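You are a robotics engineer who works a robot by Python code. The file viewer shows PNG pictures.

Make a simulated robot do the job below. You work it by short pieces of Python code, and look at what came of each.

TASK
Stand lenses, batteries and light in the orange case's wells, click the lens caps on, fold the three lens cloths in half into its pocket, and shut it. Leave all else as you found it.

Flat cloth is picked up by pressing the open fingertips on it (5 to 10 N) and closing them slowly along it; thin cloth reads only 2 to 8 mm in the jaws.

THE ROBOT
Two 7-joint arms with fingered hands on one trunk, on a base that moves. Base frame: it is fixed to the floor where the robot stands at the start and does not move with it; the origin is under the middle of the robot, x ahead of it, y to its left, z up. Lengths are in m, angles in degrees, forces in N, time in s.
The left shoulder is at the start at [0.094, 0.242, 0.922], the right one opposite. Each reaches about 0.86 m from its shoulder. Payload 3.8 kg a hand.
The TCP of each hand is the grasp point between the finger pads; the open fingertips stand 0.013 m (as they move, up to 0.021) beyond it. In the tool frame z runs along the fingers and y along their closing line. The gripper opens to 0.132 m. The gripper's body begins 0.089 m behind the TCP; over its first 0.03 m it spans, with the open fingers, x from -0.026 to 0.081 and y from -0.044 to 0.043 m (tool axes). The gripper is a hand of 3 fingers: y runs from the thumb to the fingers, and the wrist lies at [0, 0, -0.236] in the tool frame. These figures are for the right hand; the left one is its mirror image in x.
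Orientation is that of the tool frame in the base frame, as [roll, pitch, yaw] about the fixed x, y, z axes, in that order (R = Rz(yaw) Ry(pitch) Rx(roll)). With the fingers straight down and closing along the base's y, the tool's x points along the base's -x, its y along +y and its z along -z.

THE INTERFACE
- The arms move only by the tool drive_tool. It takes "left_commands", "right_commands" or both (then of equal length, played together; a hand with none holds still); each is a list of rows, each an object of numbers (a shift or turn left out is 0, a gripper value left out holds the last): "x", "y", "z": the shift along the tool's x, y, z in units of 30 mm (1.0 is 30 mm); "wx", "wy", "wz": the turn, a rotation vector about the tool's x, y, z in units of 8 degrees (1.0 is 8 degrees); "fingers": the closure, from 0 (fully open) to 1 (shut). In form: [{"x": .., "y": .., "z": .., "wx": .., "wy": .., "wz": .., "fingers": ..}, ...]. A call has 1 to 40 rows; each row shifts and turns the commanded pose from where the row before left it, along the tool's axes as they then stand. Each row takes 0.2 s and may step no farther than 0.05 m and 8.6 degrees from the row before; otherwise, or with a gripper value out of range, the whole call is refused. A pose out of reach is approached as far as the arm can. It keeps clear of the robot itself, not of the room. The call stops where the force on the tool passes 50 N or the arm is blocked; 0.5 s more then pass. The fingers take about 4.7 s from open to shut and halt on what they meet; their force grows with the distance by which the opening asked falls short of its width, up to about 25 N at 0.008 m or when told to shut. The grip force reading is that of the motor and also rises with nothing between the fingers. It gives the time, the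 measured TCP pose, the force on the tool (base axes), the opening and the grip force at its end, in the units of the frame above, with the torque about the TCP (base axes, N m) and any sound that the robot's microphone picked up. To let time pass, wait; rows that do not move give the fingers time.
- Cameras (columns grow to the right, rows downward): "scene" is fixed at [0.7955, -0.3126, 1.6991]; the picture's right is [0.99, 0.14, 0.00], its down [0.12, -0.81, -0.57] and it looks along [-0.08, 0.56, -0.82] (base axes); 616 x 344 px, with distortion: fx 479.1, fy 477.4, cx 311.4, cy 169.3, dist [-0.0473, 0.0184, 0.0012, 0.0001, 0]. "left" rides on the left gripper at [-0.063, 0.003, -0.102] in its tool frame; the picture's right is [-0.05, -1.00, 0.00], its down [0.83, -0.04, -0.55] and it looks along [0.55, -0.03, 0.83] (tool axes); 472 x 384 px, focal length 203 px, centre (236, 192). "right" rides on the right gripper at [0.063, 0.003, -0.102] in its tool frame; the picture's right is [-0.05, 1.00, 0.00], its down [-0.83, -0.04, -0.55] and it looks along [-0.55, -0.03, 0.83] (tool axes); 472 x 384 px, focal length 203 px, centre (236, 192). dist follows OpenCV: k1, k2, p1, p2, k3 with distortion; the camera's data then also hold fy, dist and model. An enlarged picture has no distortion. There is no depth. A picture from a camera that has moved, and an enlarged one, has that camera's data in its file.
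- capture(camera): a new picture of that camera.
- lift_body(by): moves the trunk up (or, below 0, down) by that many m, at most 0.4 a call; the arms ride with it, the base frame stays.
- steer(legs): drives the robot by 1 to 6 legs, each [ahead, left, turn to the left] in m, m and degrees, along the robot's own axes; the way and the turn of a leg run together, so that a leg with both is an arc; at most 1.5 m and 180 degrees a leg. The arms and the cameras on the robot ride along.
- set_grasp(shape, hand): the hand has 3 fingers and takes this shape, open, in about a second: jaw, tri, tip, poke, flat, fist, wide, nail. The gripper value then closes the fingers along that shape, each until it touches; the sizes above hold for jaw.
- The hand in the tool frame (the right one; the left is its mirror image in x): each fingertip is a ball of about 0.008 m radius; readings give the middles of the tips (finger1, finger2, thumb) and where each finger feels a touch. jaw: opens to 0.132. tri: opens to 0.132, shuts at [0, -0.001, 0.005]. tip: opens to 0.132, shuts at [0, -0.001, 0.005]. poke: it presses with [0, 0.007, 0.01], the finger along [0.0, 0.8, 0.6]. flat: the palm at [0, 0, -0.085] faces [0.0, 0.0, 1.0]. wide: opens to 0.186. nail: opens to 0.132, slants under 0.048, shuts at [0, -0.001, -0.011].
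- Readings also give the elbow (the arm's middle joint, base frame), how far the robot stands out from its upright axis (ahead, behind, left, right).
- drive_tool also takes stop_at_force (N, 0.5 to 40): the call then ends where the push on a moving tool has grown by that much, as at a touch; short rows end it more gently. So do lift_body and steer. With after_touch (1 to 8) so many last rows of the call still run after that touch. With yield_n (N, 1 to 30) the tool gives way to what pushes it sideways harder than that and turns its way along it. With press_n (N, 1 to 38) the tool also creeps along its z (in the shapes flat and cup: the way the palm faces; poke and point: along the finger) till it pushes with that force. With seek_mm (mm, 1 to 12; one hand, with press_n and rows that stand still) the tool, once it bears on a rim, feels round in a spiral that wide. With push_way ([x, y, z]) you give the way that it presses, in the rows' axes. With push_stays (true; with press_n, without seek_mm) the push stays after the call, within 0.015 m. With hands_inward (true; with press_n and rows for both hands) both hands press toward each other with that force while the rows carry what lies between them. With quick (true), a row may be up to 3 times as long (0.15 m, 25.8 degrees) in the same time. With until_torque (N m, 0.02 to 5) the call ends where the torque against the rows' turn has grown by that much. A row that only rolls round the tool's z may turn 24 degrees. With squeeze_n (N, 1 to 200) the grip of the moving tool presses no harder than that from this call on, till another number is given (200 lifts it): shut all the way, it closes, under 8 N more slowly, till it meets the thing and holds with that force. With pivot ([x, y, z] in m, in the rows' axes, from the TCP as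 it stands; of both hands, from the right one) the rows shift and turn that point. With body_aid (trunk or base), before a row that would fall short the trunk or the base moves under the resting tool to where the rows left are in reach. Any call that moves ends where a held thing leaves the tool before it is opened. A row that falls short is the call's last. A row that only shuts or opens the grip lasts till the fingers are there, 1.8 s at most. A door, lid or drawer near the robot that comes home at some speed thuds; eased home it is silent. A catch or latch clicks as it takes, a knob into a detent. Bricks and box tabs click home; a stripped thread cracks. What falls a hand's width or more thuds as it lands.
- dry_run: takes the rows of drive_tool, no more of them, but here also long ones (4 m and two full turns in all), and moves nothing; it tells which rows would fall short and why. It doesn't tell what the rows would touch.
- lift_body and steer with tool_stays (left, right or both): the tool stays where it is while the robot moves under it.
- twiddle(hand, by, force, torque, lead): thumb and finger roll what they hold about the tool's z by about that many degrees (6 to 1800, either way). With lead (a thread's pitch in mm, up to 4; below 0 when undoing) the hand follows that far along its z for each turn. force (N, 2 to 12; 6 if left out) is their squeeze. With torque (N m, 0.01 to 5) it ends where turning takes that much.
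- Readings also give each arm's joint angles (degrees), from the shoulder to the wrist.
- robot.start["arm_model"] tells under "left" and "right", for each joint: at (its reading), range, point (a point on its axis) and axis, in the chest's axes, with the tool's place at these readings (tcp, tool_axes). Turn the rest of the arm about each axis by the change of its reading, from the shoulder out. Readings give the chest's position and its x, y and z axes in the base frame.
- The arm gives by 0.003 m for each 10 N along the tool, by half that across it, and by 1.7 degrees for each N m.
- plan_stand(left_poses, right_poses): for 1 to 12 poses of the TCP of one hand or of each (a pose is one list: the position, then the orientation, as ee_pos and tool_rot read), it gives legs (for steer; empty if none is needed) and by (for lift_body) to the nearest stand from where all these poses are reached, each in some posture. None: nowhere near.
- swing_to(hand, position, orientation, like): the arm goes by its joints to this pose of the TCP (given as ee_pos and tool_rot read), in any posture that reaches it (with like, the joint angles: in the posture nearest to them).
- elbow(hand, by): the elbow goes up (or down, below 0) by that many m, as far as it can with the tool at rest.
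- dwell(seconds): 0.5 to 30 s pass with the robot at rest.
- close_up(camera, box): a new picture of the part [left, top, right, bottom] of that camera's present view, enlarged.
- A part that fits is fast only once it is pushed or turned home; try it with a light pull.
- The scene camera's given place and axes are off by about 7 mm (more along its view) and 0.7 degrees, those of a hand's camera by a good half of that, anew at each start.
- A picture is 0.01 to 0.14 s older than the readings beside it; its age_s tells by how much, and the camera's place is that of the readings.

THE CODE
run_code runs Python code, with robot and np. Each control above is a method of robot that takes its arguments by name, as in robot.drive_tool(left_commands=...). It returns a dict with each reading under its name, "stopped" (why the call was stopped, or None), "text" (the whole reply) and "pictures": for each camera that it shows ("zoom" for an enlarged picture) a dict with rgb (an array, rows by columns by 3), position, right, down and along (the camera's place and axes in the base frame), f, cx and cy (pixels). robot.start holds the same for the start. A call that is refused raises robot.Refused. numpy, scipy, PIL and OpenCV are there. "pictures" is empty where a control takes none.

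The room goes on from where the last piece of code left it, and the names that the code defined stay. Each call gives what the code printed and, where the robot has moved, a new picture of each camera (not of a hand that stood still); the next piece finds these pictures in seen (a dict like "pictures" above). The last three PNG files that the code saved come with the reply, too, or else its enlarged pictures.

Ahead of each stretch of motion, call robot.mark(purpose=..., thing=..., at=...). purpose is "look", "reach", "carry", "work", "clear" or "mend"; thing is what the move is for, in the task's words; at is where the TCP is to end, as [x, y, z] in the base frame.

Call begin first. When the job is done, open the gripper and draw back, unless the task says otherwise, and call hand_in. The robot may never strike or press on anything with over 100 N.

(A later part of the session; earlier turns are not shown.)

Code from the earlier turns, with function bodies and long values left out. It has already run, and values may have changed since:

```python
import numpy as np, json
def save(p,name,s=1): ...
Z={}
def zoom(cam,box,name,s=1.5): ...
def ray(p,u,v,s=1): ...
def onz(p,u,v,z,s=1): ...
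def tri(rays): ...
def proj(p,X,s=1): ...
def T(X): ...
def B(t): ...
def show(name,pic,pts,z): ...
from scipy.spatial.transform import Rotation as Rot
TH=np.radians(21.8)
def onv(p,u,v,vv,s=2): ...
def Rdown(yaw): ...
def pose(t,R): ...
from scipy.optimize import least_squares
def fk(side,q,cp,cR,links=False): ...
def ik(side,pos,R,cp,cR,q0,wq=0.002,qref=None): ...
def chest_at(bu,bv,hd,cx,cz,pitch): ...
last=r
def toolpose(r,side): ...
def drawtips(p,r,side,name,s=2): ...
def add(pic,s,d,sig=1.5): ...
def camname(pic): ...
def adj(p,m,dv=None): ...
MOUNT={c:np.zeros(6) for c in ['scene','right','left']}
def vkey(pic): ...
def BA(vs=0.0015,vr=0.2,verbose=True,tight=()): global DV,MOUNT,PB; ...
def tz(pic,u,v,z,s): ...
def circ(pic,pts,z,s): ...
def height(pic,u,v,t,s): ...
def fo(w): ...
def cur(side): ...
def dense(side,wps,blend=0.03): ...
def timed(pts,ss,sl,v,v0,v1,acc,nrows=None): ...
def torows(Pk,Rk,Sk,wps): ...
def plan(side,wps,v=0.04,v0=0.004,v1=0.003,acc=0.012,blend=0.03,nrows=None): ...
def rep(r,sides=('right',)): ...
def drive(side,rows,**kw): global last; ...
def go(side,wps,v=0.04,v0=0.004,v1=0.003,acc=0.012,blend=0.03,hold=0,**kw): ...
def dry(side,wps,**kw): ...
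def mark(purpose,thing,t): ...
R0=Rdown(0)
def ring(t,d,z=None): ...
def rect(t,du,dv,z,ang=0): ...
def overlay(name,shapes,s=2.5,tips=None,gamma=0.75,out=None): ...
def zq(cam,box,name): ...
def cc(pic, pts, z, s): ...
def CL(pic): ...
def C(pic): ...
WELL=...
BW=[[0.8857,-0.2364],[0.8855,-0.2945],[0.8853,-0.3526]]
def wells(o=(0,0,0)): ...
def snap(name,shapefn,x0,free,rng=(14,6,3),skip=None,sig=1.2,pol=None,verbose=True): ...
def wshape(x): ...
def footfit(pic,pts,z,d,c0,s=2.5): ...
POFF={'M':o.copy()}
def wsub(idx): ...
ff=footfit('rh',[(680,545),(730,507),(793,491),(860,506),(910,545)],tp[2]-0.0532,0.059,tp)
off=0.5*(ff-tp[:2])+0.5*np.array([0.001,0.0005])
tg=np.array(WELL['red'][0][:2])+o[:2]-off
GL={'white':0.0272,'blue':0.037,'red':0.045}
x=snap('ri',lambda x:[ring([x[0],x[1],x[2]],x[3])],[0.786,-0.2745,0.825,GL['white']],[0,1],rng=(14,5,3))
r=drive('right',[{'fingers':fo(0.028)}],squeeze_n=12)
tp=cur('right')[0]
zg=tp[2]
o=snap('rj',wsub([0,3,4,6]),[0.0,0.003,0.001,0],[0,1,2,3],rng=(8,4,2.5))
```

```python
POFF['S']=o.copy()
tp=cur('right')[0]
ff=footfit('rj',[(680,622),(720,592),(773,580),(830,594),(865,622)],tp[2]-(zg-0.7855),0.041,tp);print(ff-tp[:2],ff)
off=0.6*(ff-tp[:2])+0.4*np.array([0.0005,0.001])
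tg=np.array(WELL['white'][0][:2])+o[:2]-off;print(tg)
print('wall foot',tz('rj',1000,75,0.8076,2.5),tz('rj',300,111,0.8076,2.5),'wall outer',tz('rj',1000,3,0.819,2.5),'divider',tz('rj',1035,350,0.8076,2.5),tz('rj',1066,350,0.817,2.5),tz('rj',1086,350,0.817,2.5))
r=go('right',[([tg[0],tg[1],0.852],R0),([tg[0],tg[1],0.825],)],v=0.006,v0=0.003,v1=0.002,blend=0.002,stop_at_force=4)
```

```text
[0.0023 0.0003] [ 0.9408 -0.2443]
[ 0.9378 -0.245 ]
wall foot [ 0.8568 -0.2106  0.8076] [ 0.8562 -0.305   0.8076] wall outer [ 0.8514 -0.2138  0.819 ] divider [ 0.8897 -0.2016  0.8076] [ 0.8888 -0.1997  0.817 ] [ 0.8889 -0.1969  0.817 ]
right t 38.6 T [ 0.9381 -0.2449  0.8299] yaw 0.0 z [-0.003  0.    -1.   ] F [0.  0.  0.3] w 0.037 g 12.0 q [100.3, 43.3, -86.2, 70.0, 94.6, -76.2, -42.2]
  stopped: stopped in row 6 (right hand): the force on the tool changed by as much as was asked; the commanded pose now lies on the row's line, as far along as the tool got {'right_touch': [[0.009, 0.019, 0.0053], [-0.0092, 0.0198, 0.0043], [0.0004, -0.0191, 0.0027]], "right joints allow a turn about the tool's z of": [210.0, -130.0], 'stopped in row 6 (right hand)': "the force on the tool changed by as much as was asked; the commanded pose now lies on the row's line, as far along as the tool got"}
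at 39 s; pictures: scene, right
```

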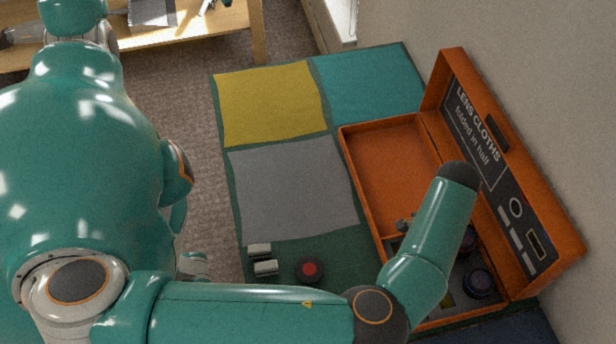

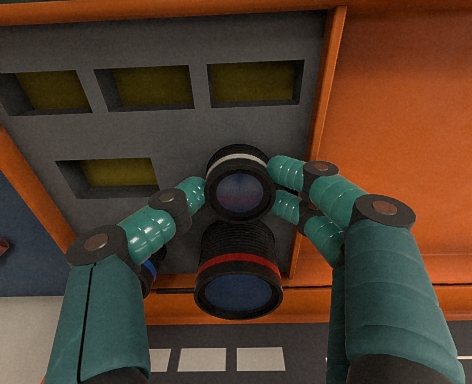

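```python
def intool(p,r,side,u,v,s,axis,val):
    pos,R=toolpose(r,side);o_,d=ray(p,u,v,s);o_=R.T@(o_-pos);d=R.T@d
    return o_+d*(val-o_[axis])/d[axis]
zq('right',[40,140,240,290],'rk');overlay('rk',[],tips='right')
pf=adj(seen['right'],MOUNT['right'])
for nm,(u,v),xx in [('thumb dip',(167,198),0.011),('thumb pip',(97,241),0.012),('f1 dip',(319,169),0.023),('f1 pip',(385,208),0.024)]:
    print(nm,intool(pf,last,'right',u,v,1,0,xx))
print(last['right_fingertips'])
# batteries from the stored views
bats={'b1':[('r0',[(682,113),(730,103),(746,208),(695,221)]),('s0',[(357,84),(494,66),(499,102),(361,121)])],
      'b2':[('r0',[(561,160),(607,149),(629,258),(579,271)]),('s0',[(396,193),(537,170),(542,207),(401,230)])],
      'b3':[('r0',[(385,204),(431,193),(462,295),(415,309)]),('s0',[(406,370),(549,337),(556,373),(413,406)])]}
for k,v in bats.items():
    for pic,pts in v:
        p=adj(Z[pic],MOUNT[camname(pic)],DV.get(vkey(pic)))
        X=np.array([T(onz(p,a,b_,0.8145,2)) for a,b_ in pts])[:,:2];c=X.mean(0)
        w,vec=np.linalg.eigh((X-c).T@(X-c));ax=vec[:,1]*np.sign(vec[0,1])
        print(k,pic,c,'ang',round(np.degrees(np.arctan2(ax[1],ax[0])),1),'size',np.sqrt(w))
```

```text
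thumb dip [ 0.011  -0.0342 -0.0191]
thumb pip [ 0.012  -0.0521 -0.0465]
f1 dip [ 0.023   0.036  -0.0185]
f1 pip [ 0.024   0.0465 -0.048 ]
[[0.0119, 0.0258, 0.0046], [-0.0124, 0.0258, 0.0049], [0.0, -0.0264, 0.0037]]
b1 r0 [ 0.6159 -0.1591] ang -6.6 size [0.0153 0.0451]
b1 s0 [ 0.6159 -0.1585] ang -6.0 size [0.0132 0.0451]
b2 r0 [ 0.6197 -0.1984] ang -7.9 size [0.0156 0.0488]
b2 s0 [ 0.6218 -0.1984] ang -4.4 size [0.0128 0.0455]
b3 r0 [ 0.6133 -0.2543] ang -7.6 size [0.0158 0.0482]
b3 s0 [ 0.6145 -0.2549] ang -0.8 size [0.0118 0.045 ]
at 39 s; pictures: rk.png
```

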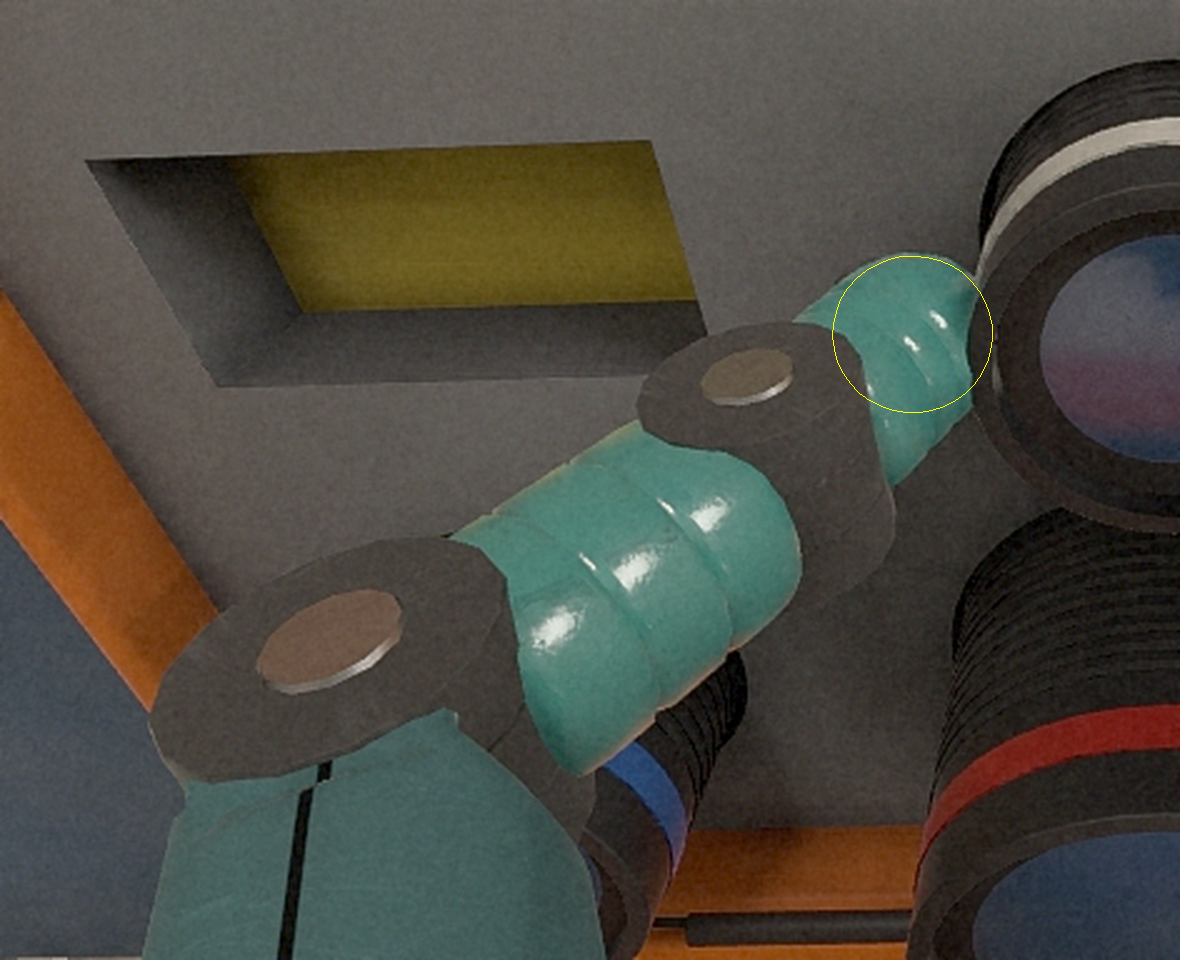

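```python
tp=cur('right')[0]
mark('clear','white lens',[tp[0],tp[1],0.875])
drive('right',[{'fingers':fo(0.047)}])
def Rt(yaw,tilt=0,roll=0): return Rdown(yaw)@Rot.from_euler('y',tilt,degrees=True).as_matrix()@Rot.from_euler('x',roll,degrees=True).as_matrix()
for tilt in (0,6):
    R=Rt(-2,tilt);print(T(R[:,2]))
    dry('right',[([tp[0],tp[1],0.875],R0),([0.614,-0.2545,0.875],R),([0.614,-0.2545,0.812],R)])
cp=np.array(last['chest position']);cR=np.array(last['chest axes']).T
for tilt in (0,4,8):
  for t in ([0.614,-0.2545,0.812],[0.614,-0.2545,0.86],[0.621,-0.198,0.812],[0.616,-0.159,0.812]):
    q,e,ea,el=ik('right',B(t),Rt(-2,tilt),cp,cR,np.array([100,55,-90,130,80,-72,10.]));print(tilt,t,np.round(q),round(e,4),round(ea,1),T(el))
```

```text
right t 39.9 T [ 0.9382 -0.2447  0.8298] yaw 0.0 z [-0.003 -0.002 -1.   ] F [0.1 0.1 0.1] w 0.047 g 0.1 q [100.3, 43.2, -86.2, 70.0, 94.6, -76.2, -42.2]
  stopped: None {'left_mean force': [-0.26, -0.06, -0.1], 'right_mean force': [0.08, -0.06, 0.31], "right joints allow a turn about the tool's z of": [210.0, -130.0]}
[ 0.  0. -1.]
14 right hand would fall short: row 11 (row 11: joint 4 at its end (1 is at the shoulder); short by 0.023 m and 0.0 degrees; another posture of the arm reaches the last pose; with body_aid the robot looks for a place from which the rows are in reach)
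right fingertips at the last pose, as now bent (base frame): [[0.643, 0.016, 0.806], [0.665, 0.024, 0.806], [0.675, -0.039, 0.807]]
[-0.1045  0.0036 -0.9945]
14 every row is in reach
right fingertips at the last pose, as now bent (base frame): [[0.642, 0.016, 0.808], [0.665, 0.024, 0.805], [0.675, -0.039, 0.807]]
0 [0.614, -0.2545, 0.812] [ 138.   39. -141.  144.   60.  -32.   45.] 0.0004 0.1 [ 0.6952 -0.3775  1.3085]
0 [0.614, -0.2545, 0.86] [ 153.   35. -147.  144.   81.  -19.   29.] 0.0089 1.3 [ 0.65   -0.3428  1.3771]
0 [0.621, -0.198, 0.812] [101.  48. -96. 139.  72. -73.  27.] 0.0 0.0 [ 0.713  -0.4668  1.142 ]
0 [0.616, -0.159, 0.812] [104.  40. -96. 135.  74. -73.  31.] 0.0 0.0 [ 0.7281 -0.4189  1.1449]
4 [0.614, -0.2545, 0.812] [ 93.  62. -92. 143.  74. -74.  15.] 0.0 0.0 [ 0.6733 -0.538   1.1349]
4 [0.614, -0.2545, 0.86] [  59.   47.  -42.  144.   78. -115.    8.] 0.0011 0.2 [ 0.6242 -0.5283  0.9752]
4 [0.621, -0.198, 0.812] [ 99.  50. -94. 136.  77. -73.  21.] 0.0 0.0 [ 0.7096 -0.4747  1.1374]
4 [0.616, -0.159, 0.812] [102.  42. -94. 132.  79. -72.  26.] 0.0 0.0 [ 0.7255 -0.4289  1.1387]
8 [0.614, -0.2545, 0.812] [ 92.  62. -91. 140.  80. -73.  10.] 0.0 0.0 [ 0.6712 -0.5408  1.1331]
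8 [0.614, -0.2545, 0.86] [100.  65. -88. 142.  89. -74.  10.] 0.0 0.0 [ 0.668  -0.5436  1.1723]
8 [0.621, -0.198, 0.812] [ 98.  50. -92. 133.  82. -72.  16.] 0.0 0.0 [ 0.7069 -0.4803  1.1331]
8 [0.616, -0.159, 0.812] [100.  43. -93. 130.  83. -72.  21.] 0.0 0.0 [ 0.7231 -0.4366  1.1328]
at 40 s; pictures: scene, right
```

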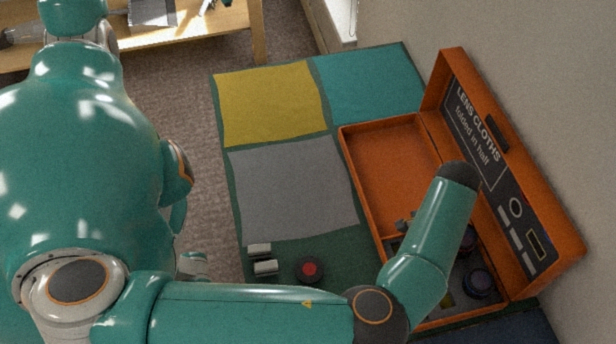

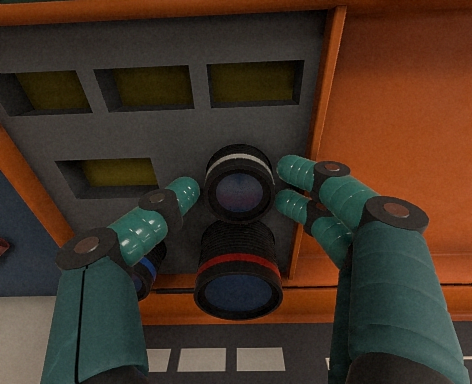

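```python
mark('reach','first battery',[0.614,-0.2545,0.812])
Rb=Rt(-2,7)
go('right',[([tp[0],tp[1],0.872],R0,fo(0.047)),([0.616,-0.2545,0.868],Rb,fo(0.028)),([0.616,-0.2545,0.842],Rb)],v=0.04,blend=0.025)
zq('right',[120,80,360,260],'rl');overlay('rl',[rect([0.614,-0.2545],0.045,0.0165,0.8165,-2),rect([0.621,-0.1984],0.045,0.0165,0.8165,-5)],tips='right')
```

```text
right t 42.9 T [ 0.6156 -0.2548  0.8416] yaw -2.1 z [-0.118  0.003 -0.993] F [0.2 0.  0. ] w 0.0259 g 0.1 q [97.4, 63.9, -89.4, 142.3, 84.1, -73.9, 11.4]
  stopped: None {"right joints allow a turn about the tool's z of": [160.0, -180.0]}
at 43 s; pictures: scene, right, rl.png
```

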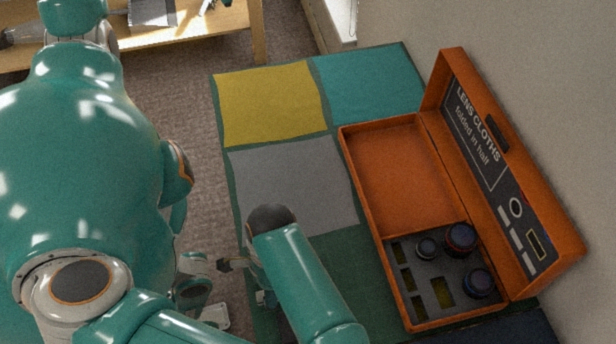

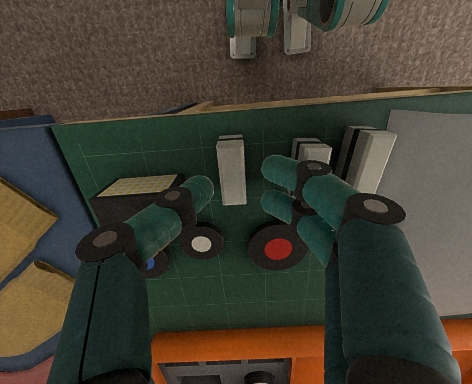

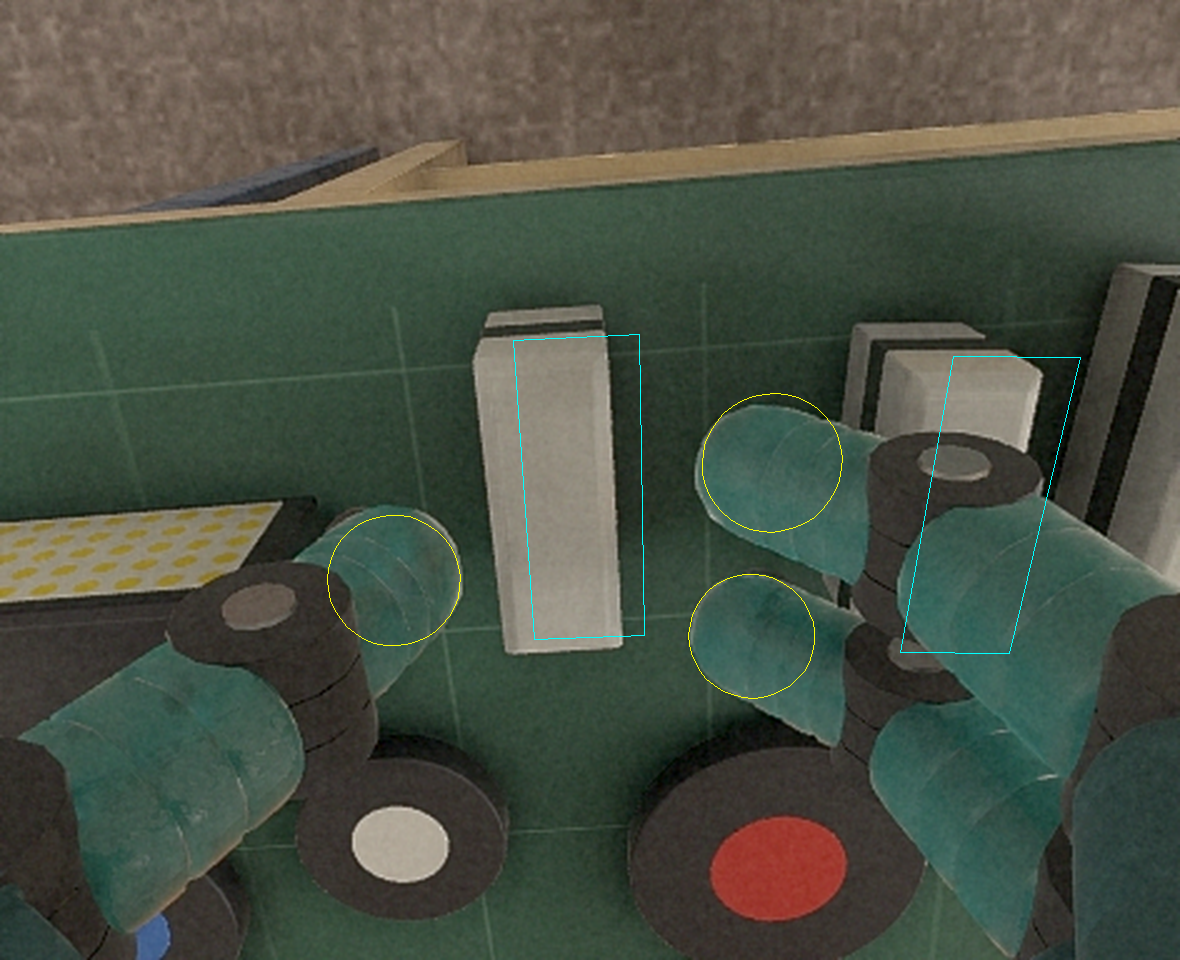

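```python
def gridz(pic,pts,ij,s=2.5):
    def f(x):
        c,s_=np.cos(x[3]),np.sin(x[3])
        X=np.array([B([x[0]+0.05*(i*c-j*s_),x[1]+0.05*(i*s_+j*c),x[2]]) for i,j in ij])
        return (proj(C(pic),X,s)-np.array(pts)).ravel()
    t0=tz(pic,*pts[0],0.785,s);r=least_squares(f,[t0[0]-0.05*ij[0][0],t0[1]-0.05*ij[0][1],0.785,0],x_scale=0.001);print('grid',r.x,np.round(r.fun,1));return r.x
g=gridz('rl',[(403,370),(705,352),(446,630),(709,615),(107,391)],[(0,0),(0,1),(1,0),(1,1),(0,-1)])
ztab=g[2]
def boxfit(pic,pts,z,s=2.5):
    X=np.array([tz(pic,a,b_,z,s) for a,b_ in pts])[:,:2];c=X.mean(0)
    e1=(X[2]+X[3]-X[0]-X[1])/2;e2=(X[1]+X[2]-X[0]-X[3])/2
    print(c,'len',np.linalg.norm(e1).round(4),'wid',np.linalg.norm(e2).round(4),'ang',np.degrees(np.arctan2(e1[1],e1[0])).round(1));return c,np.degrees(np.arctan2(e1[1],e1[0]))
c,ang=boxfit('rl',[(472,345),(607,337),(622,646),(505,654)],ztab+0.030)
print(tz('rl',400,844,ztab+0.0105,2.5),tz('rl',778,868,ztab+0.0105,2.5))
```

```text
grid [ 0.6023 -0.2833  0.7829 -0.0082] [ 0.8  0.4  0.5 -3.  -3.1  1.9 -0.6  0.8  1.9  0.3]
[ 0.6164 -0.2592] len 0.048 wid 0.0182 ang -1.0
[ 0.6938 -0.2969  0.7934] [ 0.7058 -0.222   0.7934]
at 43 s; pictures: none, as the robot has not moved
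```

```python
c,ang=boxfit('rl',[(473,366),(608,358),(622,646),(505,654)],0.814)
Rb=Rt(-1,7)
go('right',[([0.6178,c[1]+0.0004,0.832],Rb),([0.6178,c[1]+0.0004,0.8125],Rb)],v=0.01,v1=0.003,blend=0.004)
r=drive('right',[{'fingers':fo(0.004)}],squeeze_n=8)
zq('right',[170,110,310,240],'rm');overlay('rm',[rect(c,0.045,0.0165,0.814,ang),rect(c,0.045,0.0165,0.783,ang)],tips='right')
```

```text
[ 0.6174 -0.2592] len 0.0448 wid 0.0181 ang -0.9
right t 44.1 T [ 0.6181 -0.2592  0.8127] yaw -1.1 z [-0.12   0.001 -0.993] F [0.1 0.1 0.1] w 0.0259 g 0.0 q [93.7, 62.9, -91.8, 140.1, 78.8, -72.7, 9.4]
  stopped: None {"right joints allow a turn about the tool's z of": [160.0, -180.0]}
right t 45.1 T [ 0.6181 -0.2595  0.8124] yaw -1.1 z [-0.118  0.001 -0.993] F [0.2 0.  0.3] w 0.013 g 8.1 q [93.6, 63.0, -91.8, 140.1, 78.7, -72.7, 9.4]
  stopped: None {'left_mean force': [-0.2, 0.05, -0.01], 'right_mean force': [0.04, 0.25, 0.4], 'right_touch': [[0.0121, 0.0089, 0.0058], [-0.0107, 0.0083, 0.0045], [-0.0001, -0.0085, 0.0038]], "right joints allow a turn about the tool's z of": [160.0, -180.0]}
at 45 s; pictures: scene, right, rm.png
```

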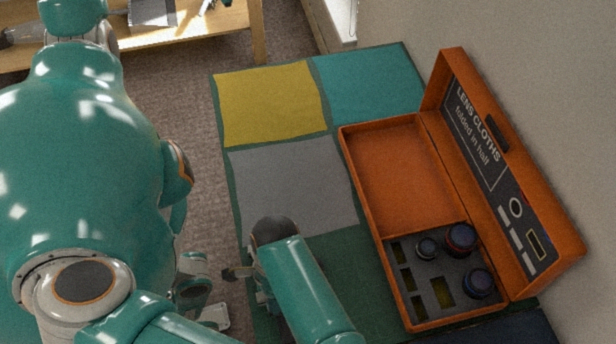

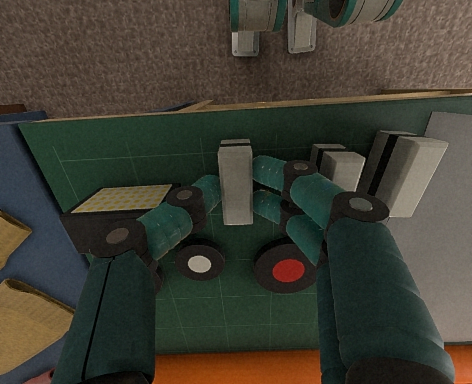

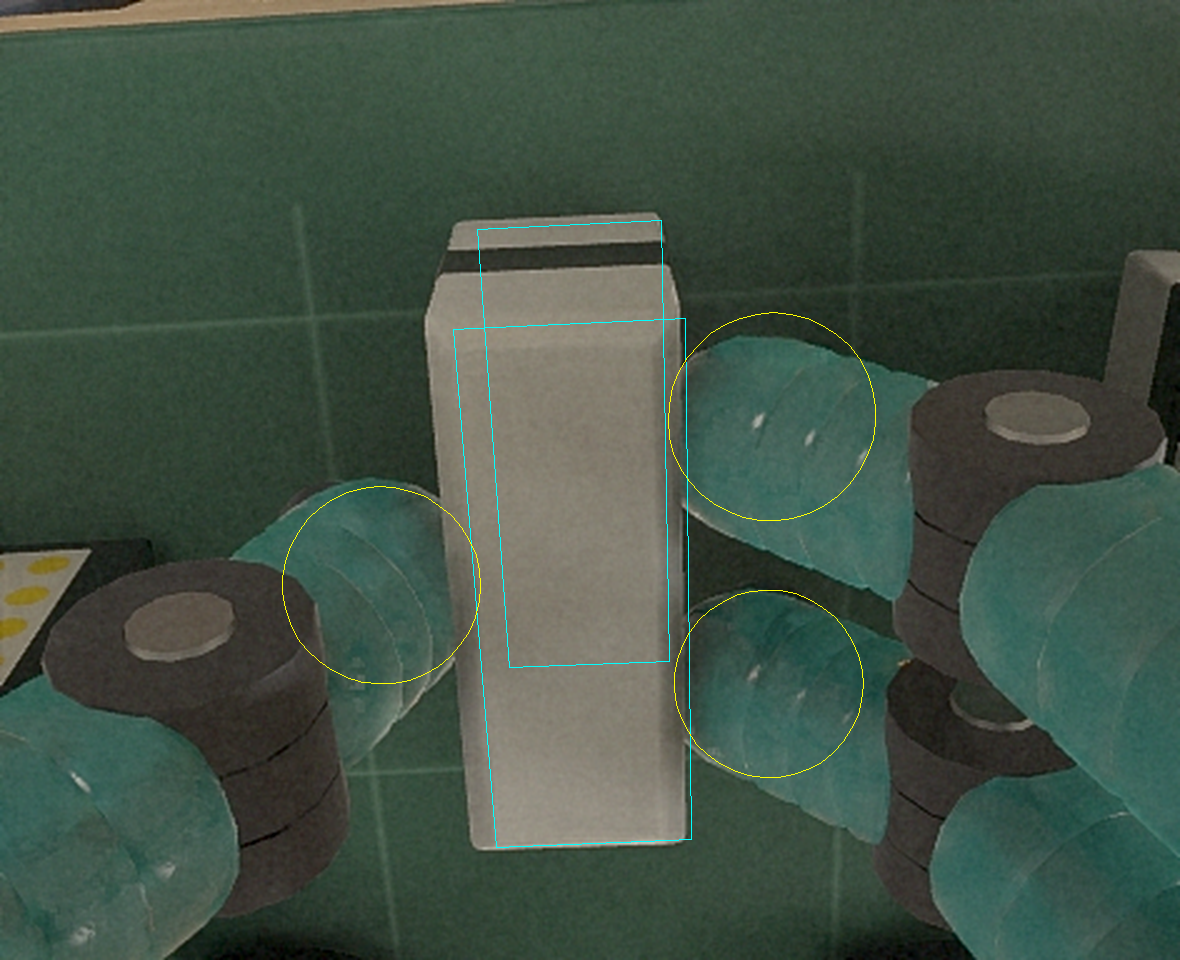

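```python
def grab_model(side,c,zfoot,ang):
    p,R=toolpose(last,side)
    Ro=Rot.from_euler('z',np.degrees(TH)+ang,degrees=True).as_matrix()
    return R.T@(B([c[0],c[1],zfoot])-p),R.T@Ro
def tool_for(G,t,ang):
    Ro=Rot.from_euler('z',np.degrees(TH)+ang,degrees=True).as_matrix();R=Ro@G[1].T
    return list(T(B(t)-R@G[0])),R
def held(side,G):
    p,R=toolpose(last,side);Ro=R@G[1];a=T(Ro[:,0]);return T(p+R@G[0]),np.degrees(np.arctan2(a[1],a[0]))
def boxlines(side,G,L,Wd,H):
    p,R=toolpose(last,side);Ro=R@G[1];c=p+R@G[0]
    return [np.array([c+Ro@np.array([a*L/2,b_*Wd/2,h]) for a,b_ in [(-1,-1),(1,-1),(1,1),(-1,1),(-1,-1)]]) for h in (0,H)]
c,ang=boxfit('rm',[(425,325),(681,315),(686,843),(472,850)],0.8135)
print(tz('rm',454,221,0.783,2.5),tz('rm',658,212,0.783,2.5))
G=grab_model('right',c,0.783,ang);print(G[0])
t,R=tool_for(G,[BW[2][0],BW[2][1]+0.001,0.828],-90.15);print(t)
tp=cur('right')[0]
mark('carry','first battery',[t[0],t[1],0.822])
wps=[([tp[0]+0.004,tp[1],0.875],Rb),([t[0],t[1],0.88],R),(t,R)]
dry('right',wps)
```

```text
[ 0.6176 -0.2604] len 0.0458 wid 0.0182 ang -1.0
[ 0.5939 -0.2691  0.783 ] [ 0.5942 -0.2509  0.783 ]
[-0.0029 -0.0008  0.0293]
[np.float64(0.8861983377258563), np.float64(-0.3521608549278616), np.float64(0.8573999999999999)]
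17 every row is in reach
right fingertips at the last pose, as now bent (base frame): [[0.963, 0.021, 0.851], [0.972, -0.001, 0.849], [0.939, -0.002, 0.852]]
at 45 s; pictures: scene
```

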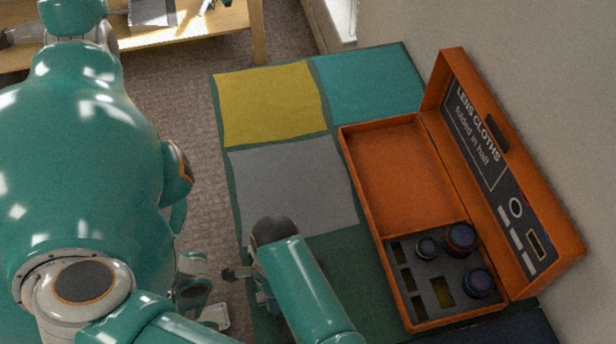

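```python
t,R=tool_for(G,[BW[2][0],BW[2][1]+0.001,0.819],-90.15)
go('right',[([tp[0]+0.004,tp[1],0.875],Rb),([t[0],t[1],0.88],R),(t,R)],v=0.04,blend=0.025)
zq('right',[150,0,410,230],'rn')
o=snap('rn',wsub([3,4,5,6]),[0.0,0.001,0.0,0],[0,1,2,3],rng=(10,5,2.5));overlay('rn',wshape(o)+boxlines('right',G,0.045,0.018,0.0305))
print(held('right',G))
```

```text
right t 49.1 T [ 0.8865 -0.3501  0.847 ] yaw -90.0 z [-0.003  0.12  -0.993] F [ 0.5 -0.2 -0.5] w 0.0127 g 8.1 q [96.9, 66.9, -86.8, 90.0, 100.4, -69.0, 41.8]
  stopped: None {'right_touch': [[0.0123, 0.0093, 0.0042], [-0.0108, 0.009, 0.0046], [0.0001, -0.0087, 0.0038]], "right joints allow a turn about the tool's z of": [130.0, -210.0]}
rn fit [ 0.0004  0.0026 -0.0006 -0.0001] n 142 inl 129 med 0.45
(array([ 0.8855, -0.3494,  0.8176]), np.float64(-89.90327502902814))
at 49 s; pictures: scene, right, rn.png
```

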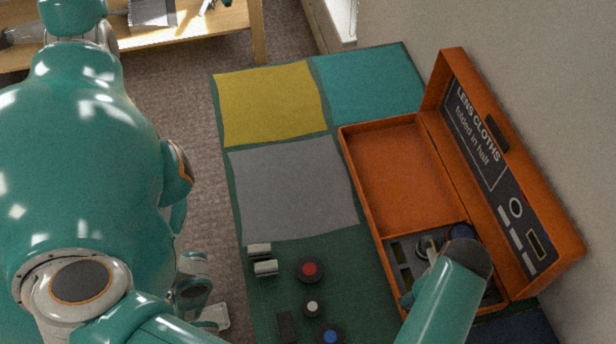

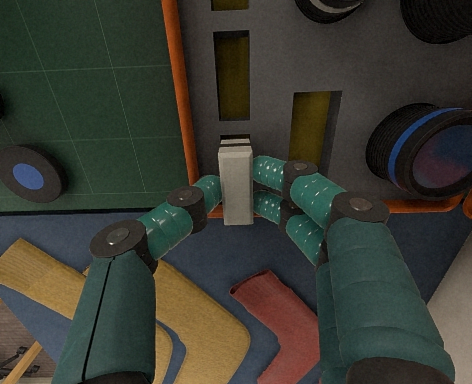

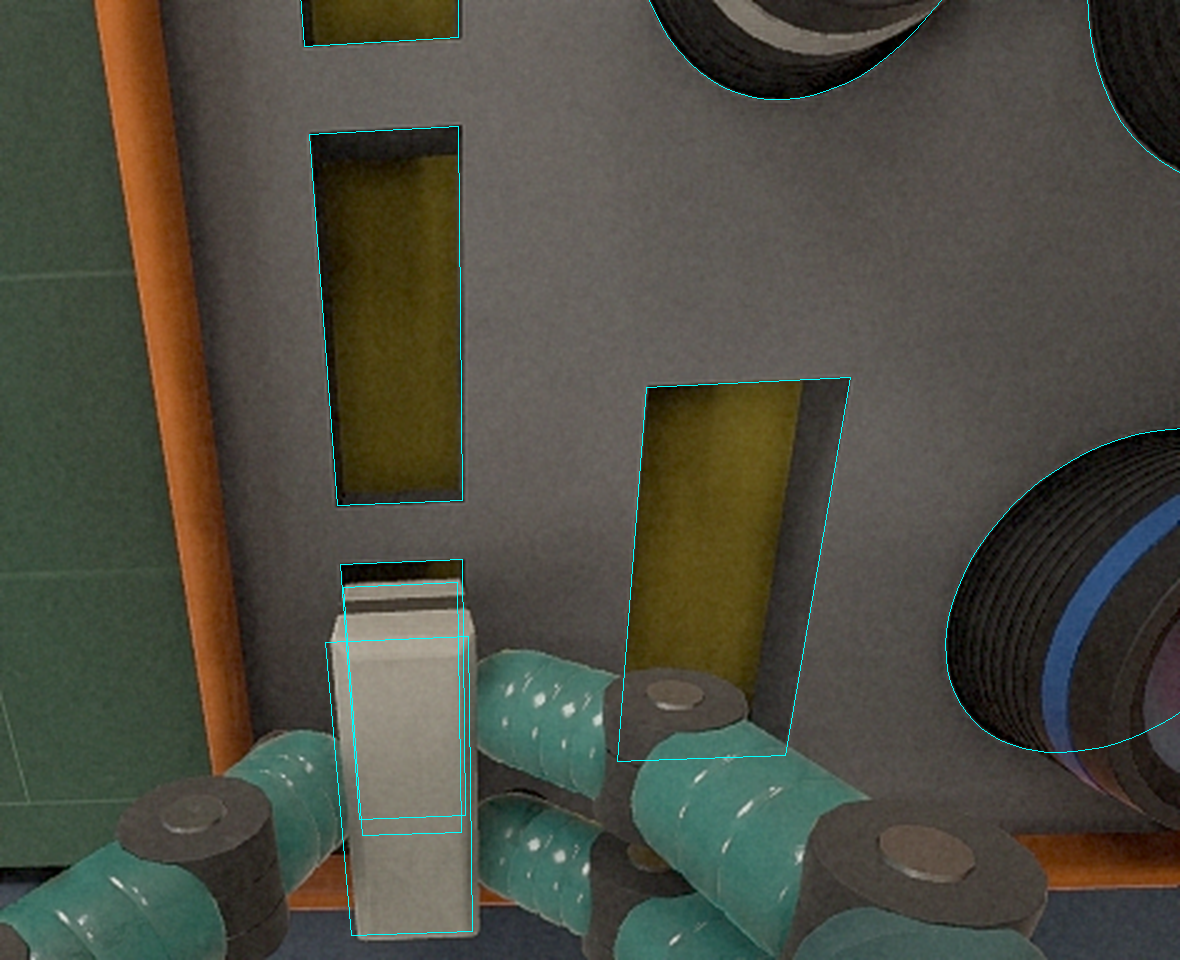

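```python
POFF['w3']=o.copy()
t,R=tool_for(G,[BW[2][0]+o[0],BW[2][1]+o[1],0.7895],-90.2)
tp=cur('right')[0]
r=go('right',[([t[0],t[1],tp[2]-0.004],R),(t,R)],v=0.006,v0=0.003,v1=0.002,blend=0.002,stop_at_force=3)
print(held('right',G))
```

```text
right t 51.0 T [ 0.8871 -0.3506  0.8227] yaw -89.9 z [-0.004  0.118 -0.993] F [ 0.1 -0.5  0.9] w 0.013 g 7.6 q [94.5, 65.5, -87.1, 88.8, 98.8, -66.8, 41.5]
  stopped: stopped in row 5 (right hand): the force on the tool changed by as much as was asked; the commanded pose now lies on the row's line, as far along as the tool got {'right_touch': [[0.0117, 0.0095, 0.0054], [-0.0126, 0.0111, 0.0079], [-0.0002, -0.0093, 0.0036]], "right joints allow a turn about the tool's z of": [130.0, -210.0], 'stopped in row 5 (right hand)': "the force on the tool changed by as much as was asked; the commanded pose now lies on the row's line, as far along as the tool got"}
(array([ 0.8862, -0.3501,  0.7933]), np.float64(-89.80327517681205))
at 51 s; pictures: scene, right
```

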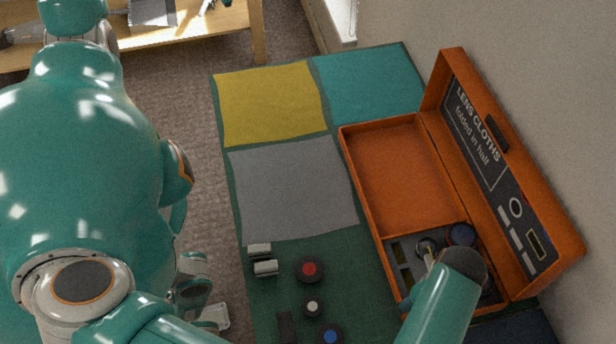

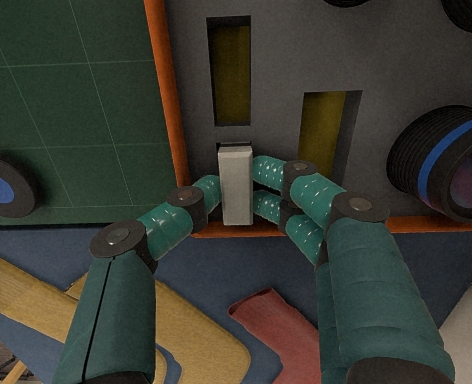

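```python
tp,Rc=cur('right')
mark('clear','first battery',[tp[0],tp[1],0.86])
drive('right',[{'fingers':fo(0.023)}])
mark('reach','second battery',[0.624,-0.203,0.814])
Rb=Rt(-5,3)
go('right',[([tp[0],tp[1],0.868],Rc,fo(0.023)),([0.624,-0.2025,0.868],Rb,fo(0.026)),([0.624,-0.2025,0.838],Rb)],v=0.04,blend=0.025)
zq('right',[150,90,370,260],'ro');overlay('ro',[rect([0.624,-0.2025],0.045,0.018,0.8135,-5)],tips='right')
zq('scene',[375,255,455,335],'sa');save(Z['sa'],'sa.png',1.5)
```

```text
right t 51.9 T [ 0.8874 -0.3507  0.8225] yaw -90.0 z [-0.003  0.12  -0.993] F [ 0.6 -0.2  0.6] w 0.0211 g 0.1 q [94.5, 65.5, -87.1, 88.7, 98.8, -66.8, 41.4]
  stopped: None {'left_mean force': [0.03, 0.08, 0.03], 'right_mean force': [0.05, -0.31, 0.8], 'right_touch': [None, None, [0.0002, -0.031, 0.0029]], "right joints allow a turn about the tool's z of": [130.0, -210.0]}
right t 55.7 T [ 0.6235 -0.2017  0.8385] yaw -5.2 z [-0.051  0.003 -0.999] F [-0.2  0.3  0.2] w 0.024 g 0.0 q [100.4, 51.9, -89.6, 138.8, 80.5, -75.5, 24.4]
  stopped: None {"right joints allow a turn about the tool's z of": [150.0, -200.0]}
at 56 s; pictures: scene, right, ro.png, sa.png
```

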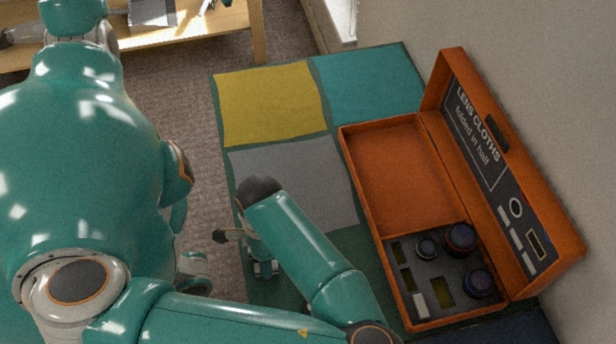

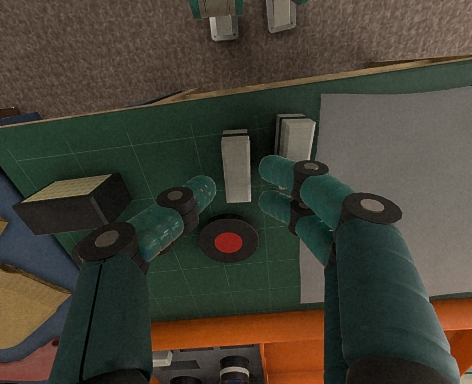

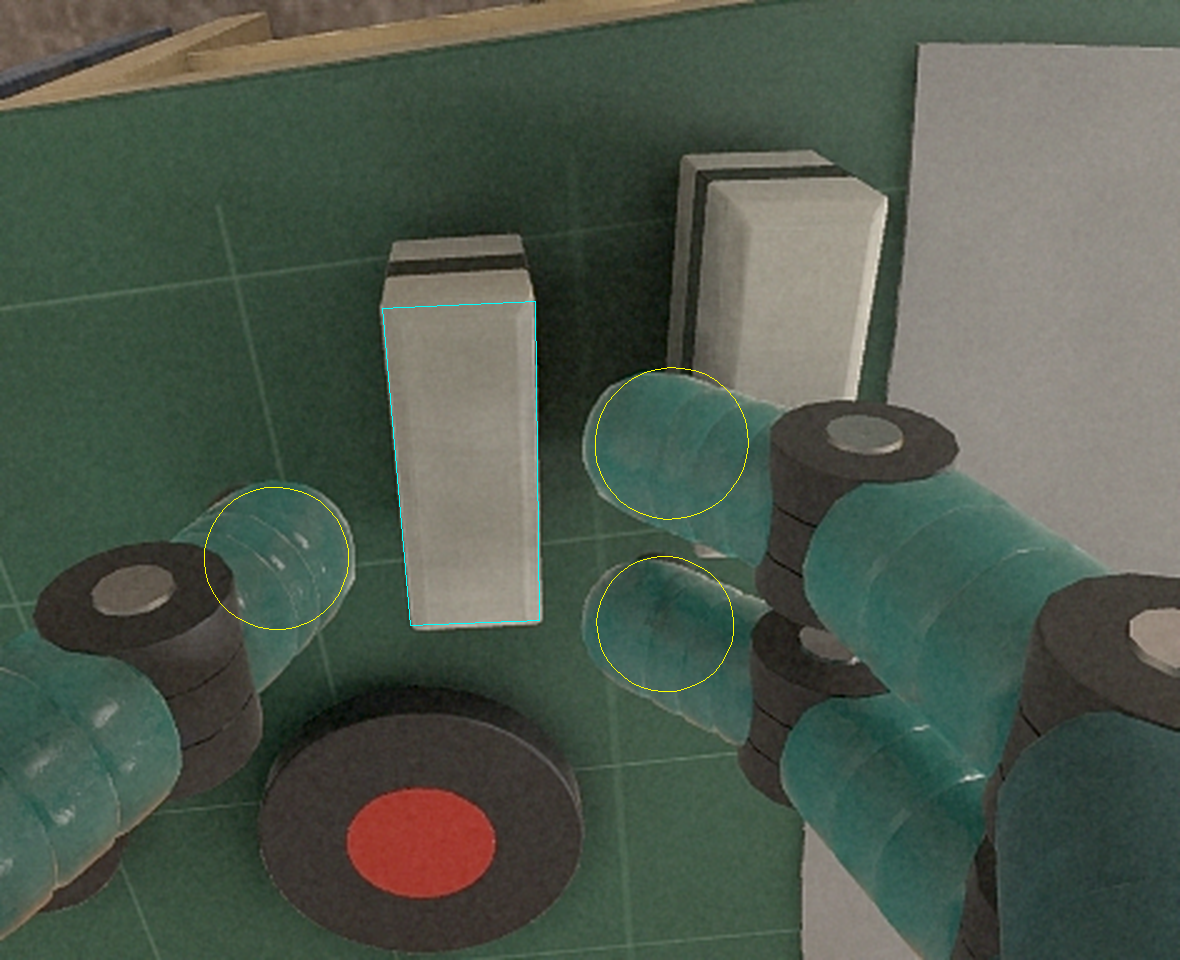

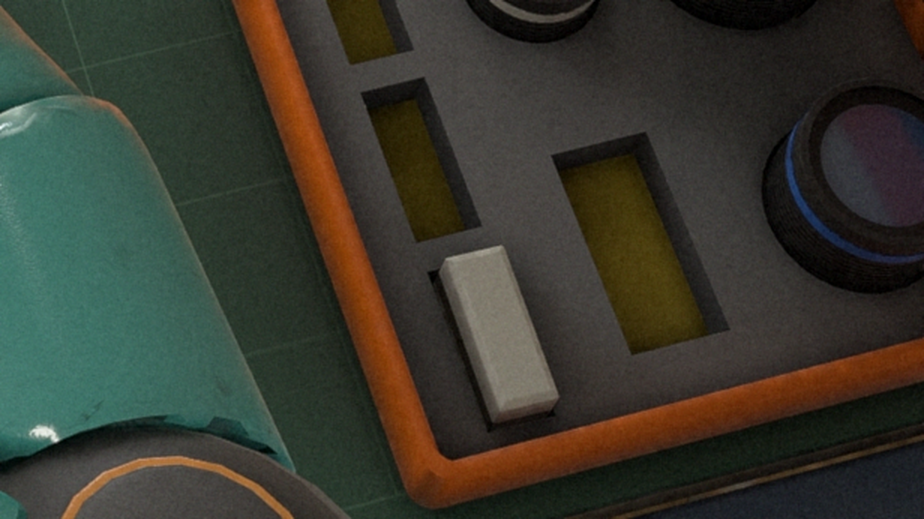

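```python
c=np.array([0.624,-0.2025]);ang=-5
go('right',[([c[0],c[1]-0.0002,0.830],Rb),([c[0],c[1]-0.0002,0.8145],Rb)],v=0.008,v1=0.003,blend=0.004)
r=drive('right',[{'fingers':fo(0.004)}],squeeze_n=8)
assert all(x is not None for x in r['right_touch'])
zq('right',[170,110,310,240],'rp')
def bshape(x): return [rect(x[:2],0.0453,0.018,0.8137,x[2]*1000)]
x=snap('rp',bshape,[c[0],c[1],ang/1000],[0,1,2],rng=(14,6,3))
overlay('rp',bshape(x)+[rect(x[:2],0.0453,0.018,0.783,x[2]*1000)],tips='right')
```

```text
right t 56.8 T [ 0.6237 -0.203   0.8147] yaw -5.2 z [-0.051  0.003 -0.999] F [ 0.1 -0.2  0.5] w 0.024 g 0.1 q [97.5, 50.9, -91.7, 137.3, 76.1, -74.7, 24.2]
  stopped: None {'right_touch': [[0.0123, 0.0347, 0.002], None, None], "right joints allow a turn about the tool's z of": [150.0, -200.0]}
right t 58.1 T [ 0.6237 -0.2029  0.8144] yaw -5.2 z [-0.051  0.003 -0.999] F [ 0.2  0.  -0.1] w 0.0144 g 8.5 q [97.5, 50.9, -91.8, 137.3, 76.1, -74.7, 24.3]
  stopped: None {'left_mean force': [0.0, -0.15, -0.18], 'right_mean force': [0.19, 0.14, 0.24], 'right_touch': [[0.0111, 0.009, 0.0055], [-0.0127, 0.0099, 0.0053], [-0.0002, -0.0094, 0.0041]], "right joints allow a turn about the tool's z of": [150.0, -200.0]}
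rp fit [ 0.6248 -0.2033 -0.0036] n 36 inl 34 med 0.39
at 58 s; pictures: scene, right, rp.png
```

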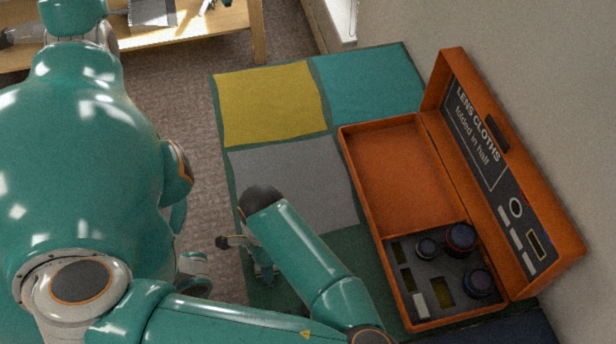

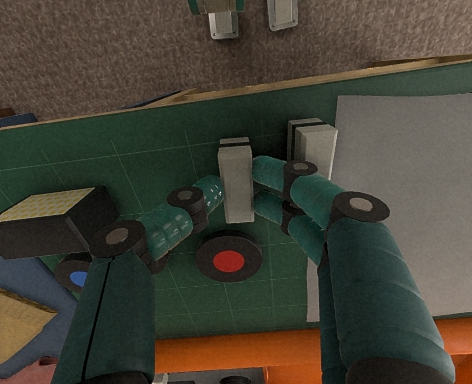

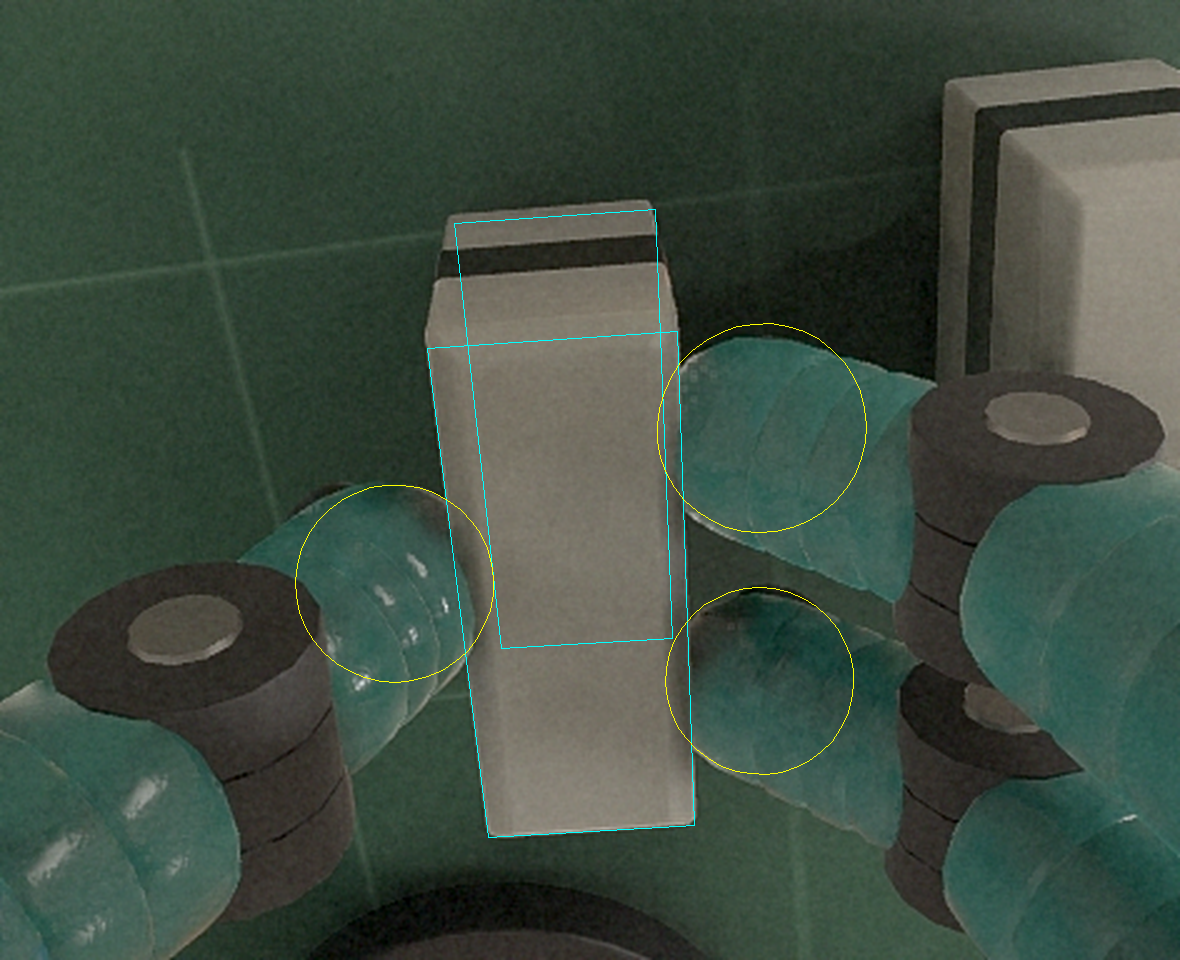

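```python
G=grab_model('right',[0.6244,-0.2035],0.783,-3.6)
tp=cur('right')[0]
t,R=tool_for(G,[BW[1][0],BW[1][1]+0.0015,0.822],-90.15)
mark('carry','second battery',[t[0],t[1],0.823])
go('right',[([tp[0]+0.002,tp[1],0.878],Rb),([t[0],t[1]+0.004,0.882],R),(t,R)],v=0.04,blend=0.022)
zq('right',[150,0,410,230],'rq')
o=snap('rq',wsub([0,3,4,6]),[0.0,0.002,0.0,0],[0,1,2,3],rng=(10,5,2.5));overlay('rq',wshape(o)+boxlines('right',G,0.0453,0.018,0.0307))
print(held('right',G),np.array(BW[1])+o[:2])
```

```text
right t 61.9 T [ 0.8876 -0.2906  0.8517] yaw -91.6 z [-0.005  0.056 -0.998] F [ 0.1  0.3 -0.4] w 0.0142 g 8.2 q [99.6, 58.6, -85.8, 89.8, 96.1, -73.3, 53.3]
  stopped: None {'right_touch': [[0.0111, 0.0093, 0.0045], [-0.012, 0.0098, 0.0047], [-0.0003, -0.0085, 0.0036]], "right joints allow a turn about the tool's z of": [120.0, -220.0]}
rq fit [ 0.0003  0.0018 -0.0007 -0.0001] n 143 inl 111 med 0.46
(array([ 0.8869, -0.2911,  0.8203]), np.float64(-89.9848206826357)) [ 0.8858 -0.2927]
at 62 s; pictures: scene, right, rq.png
```

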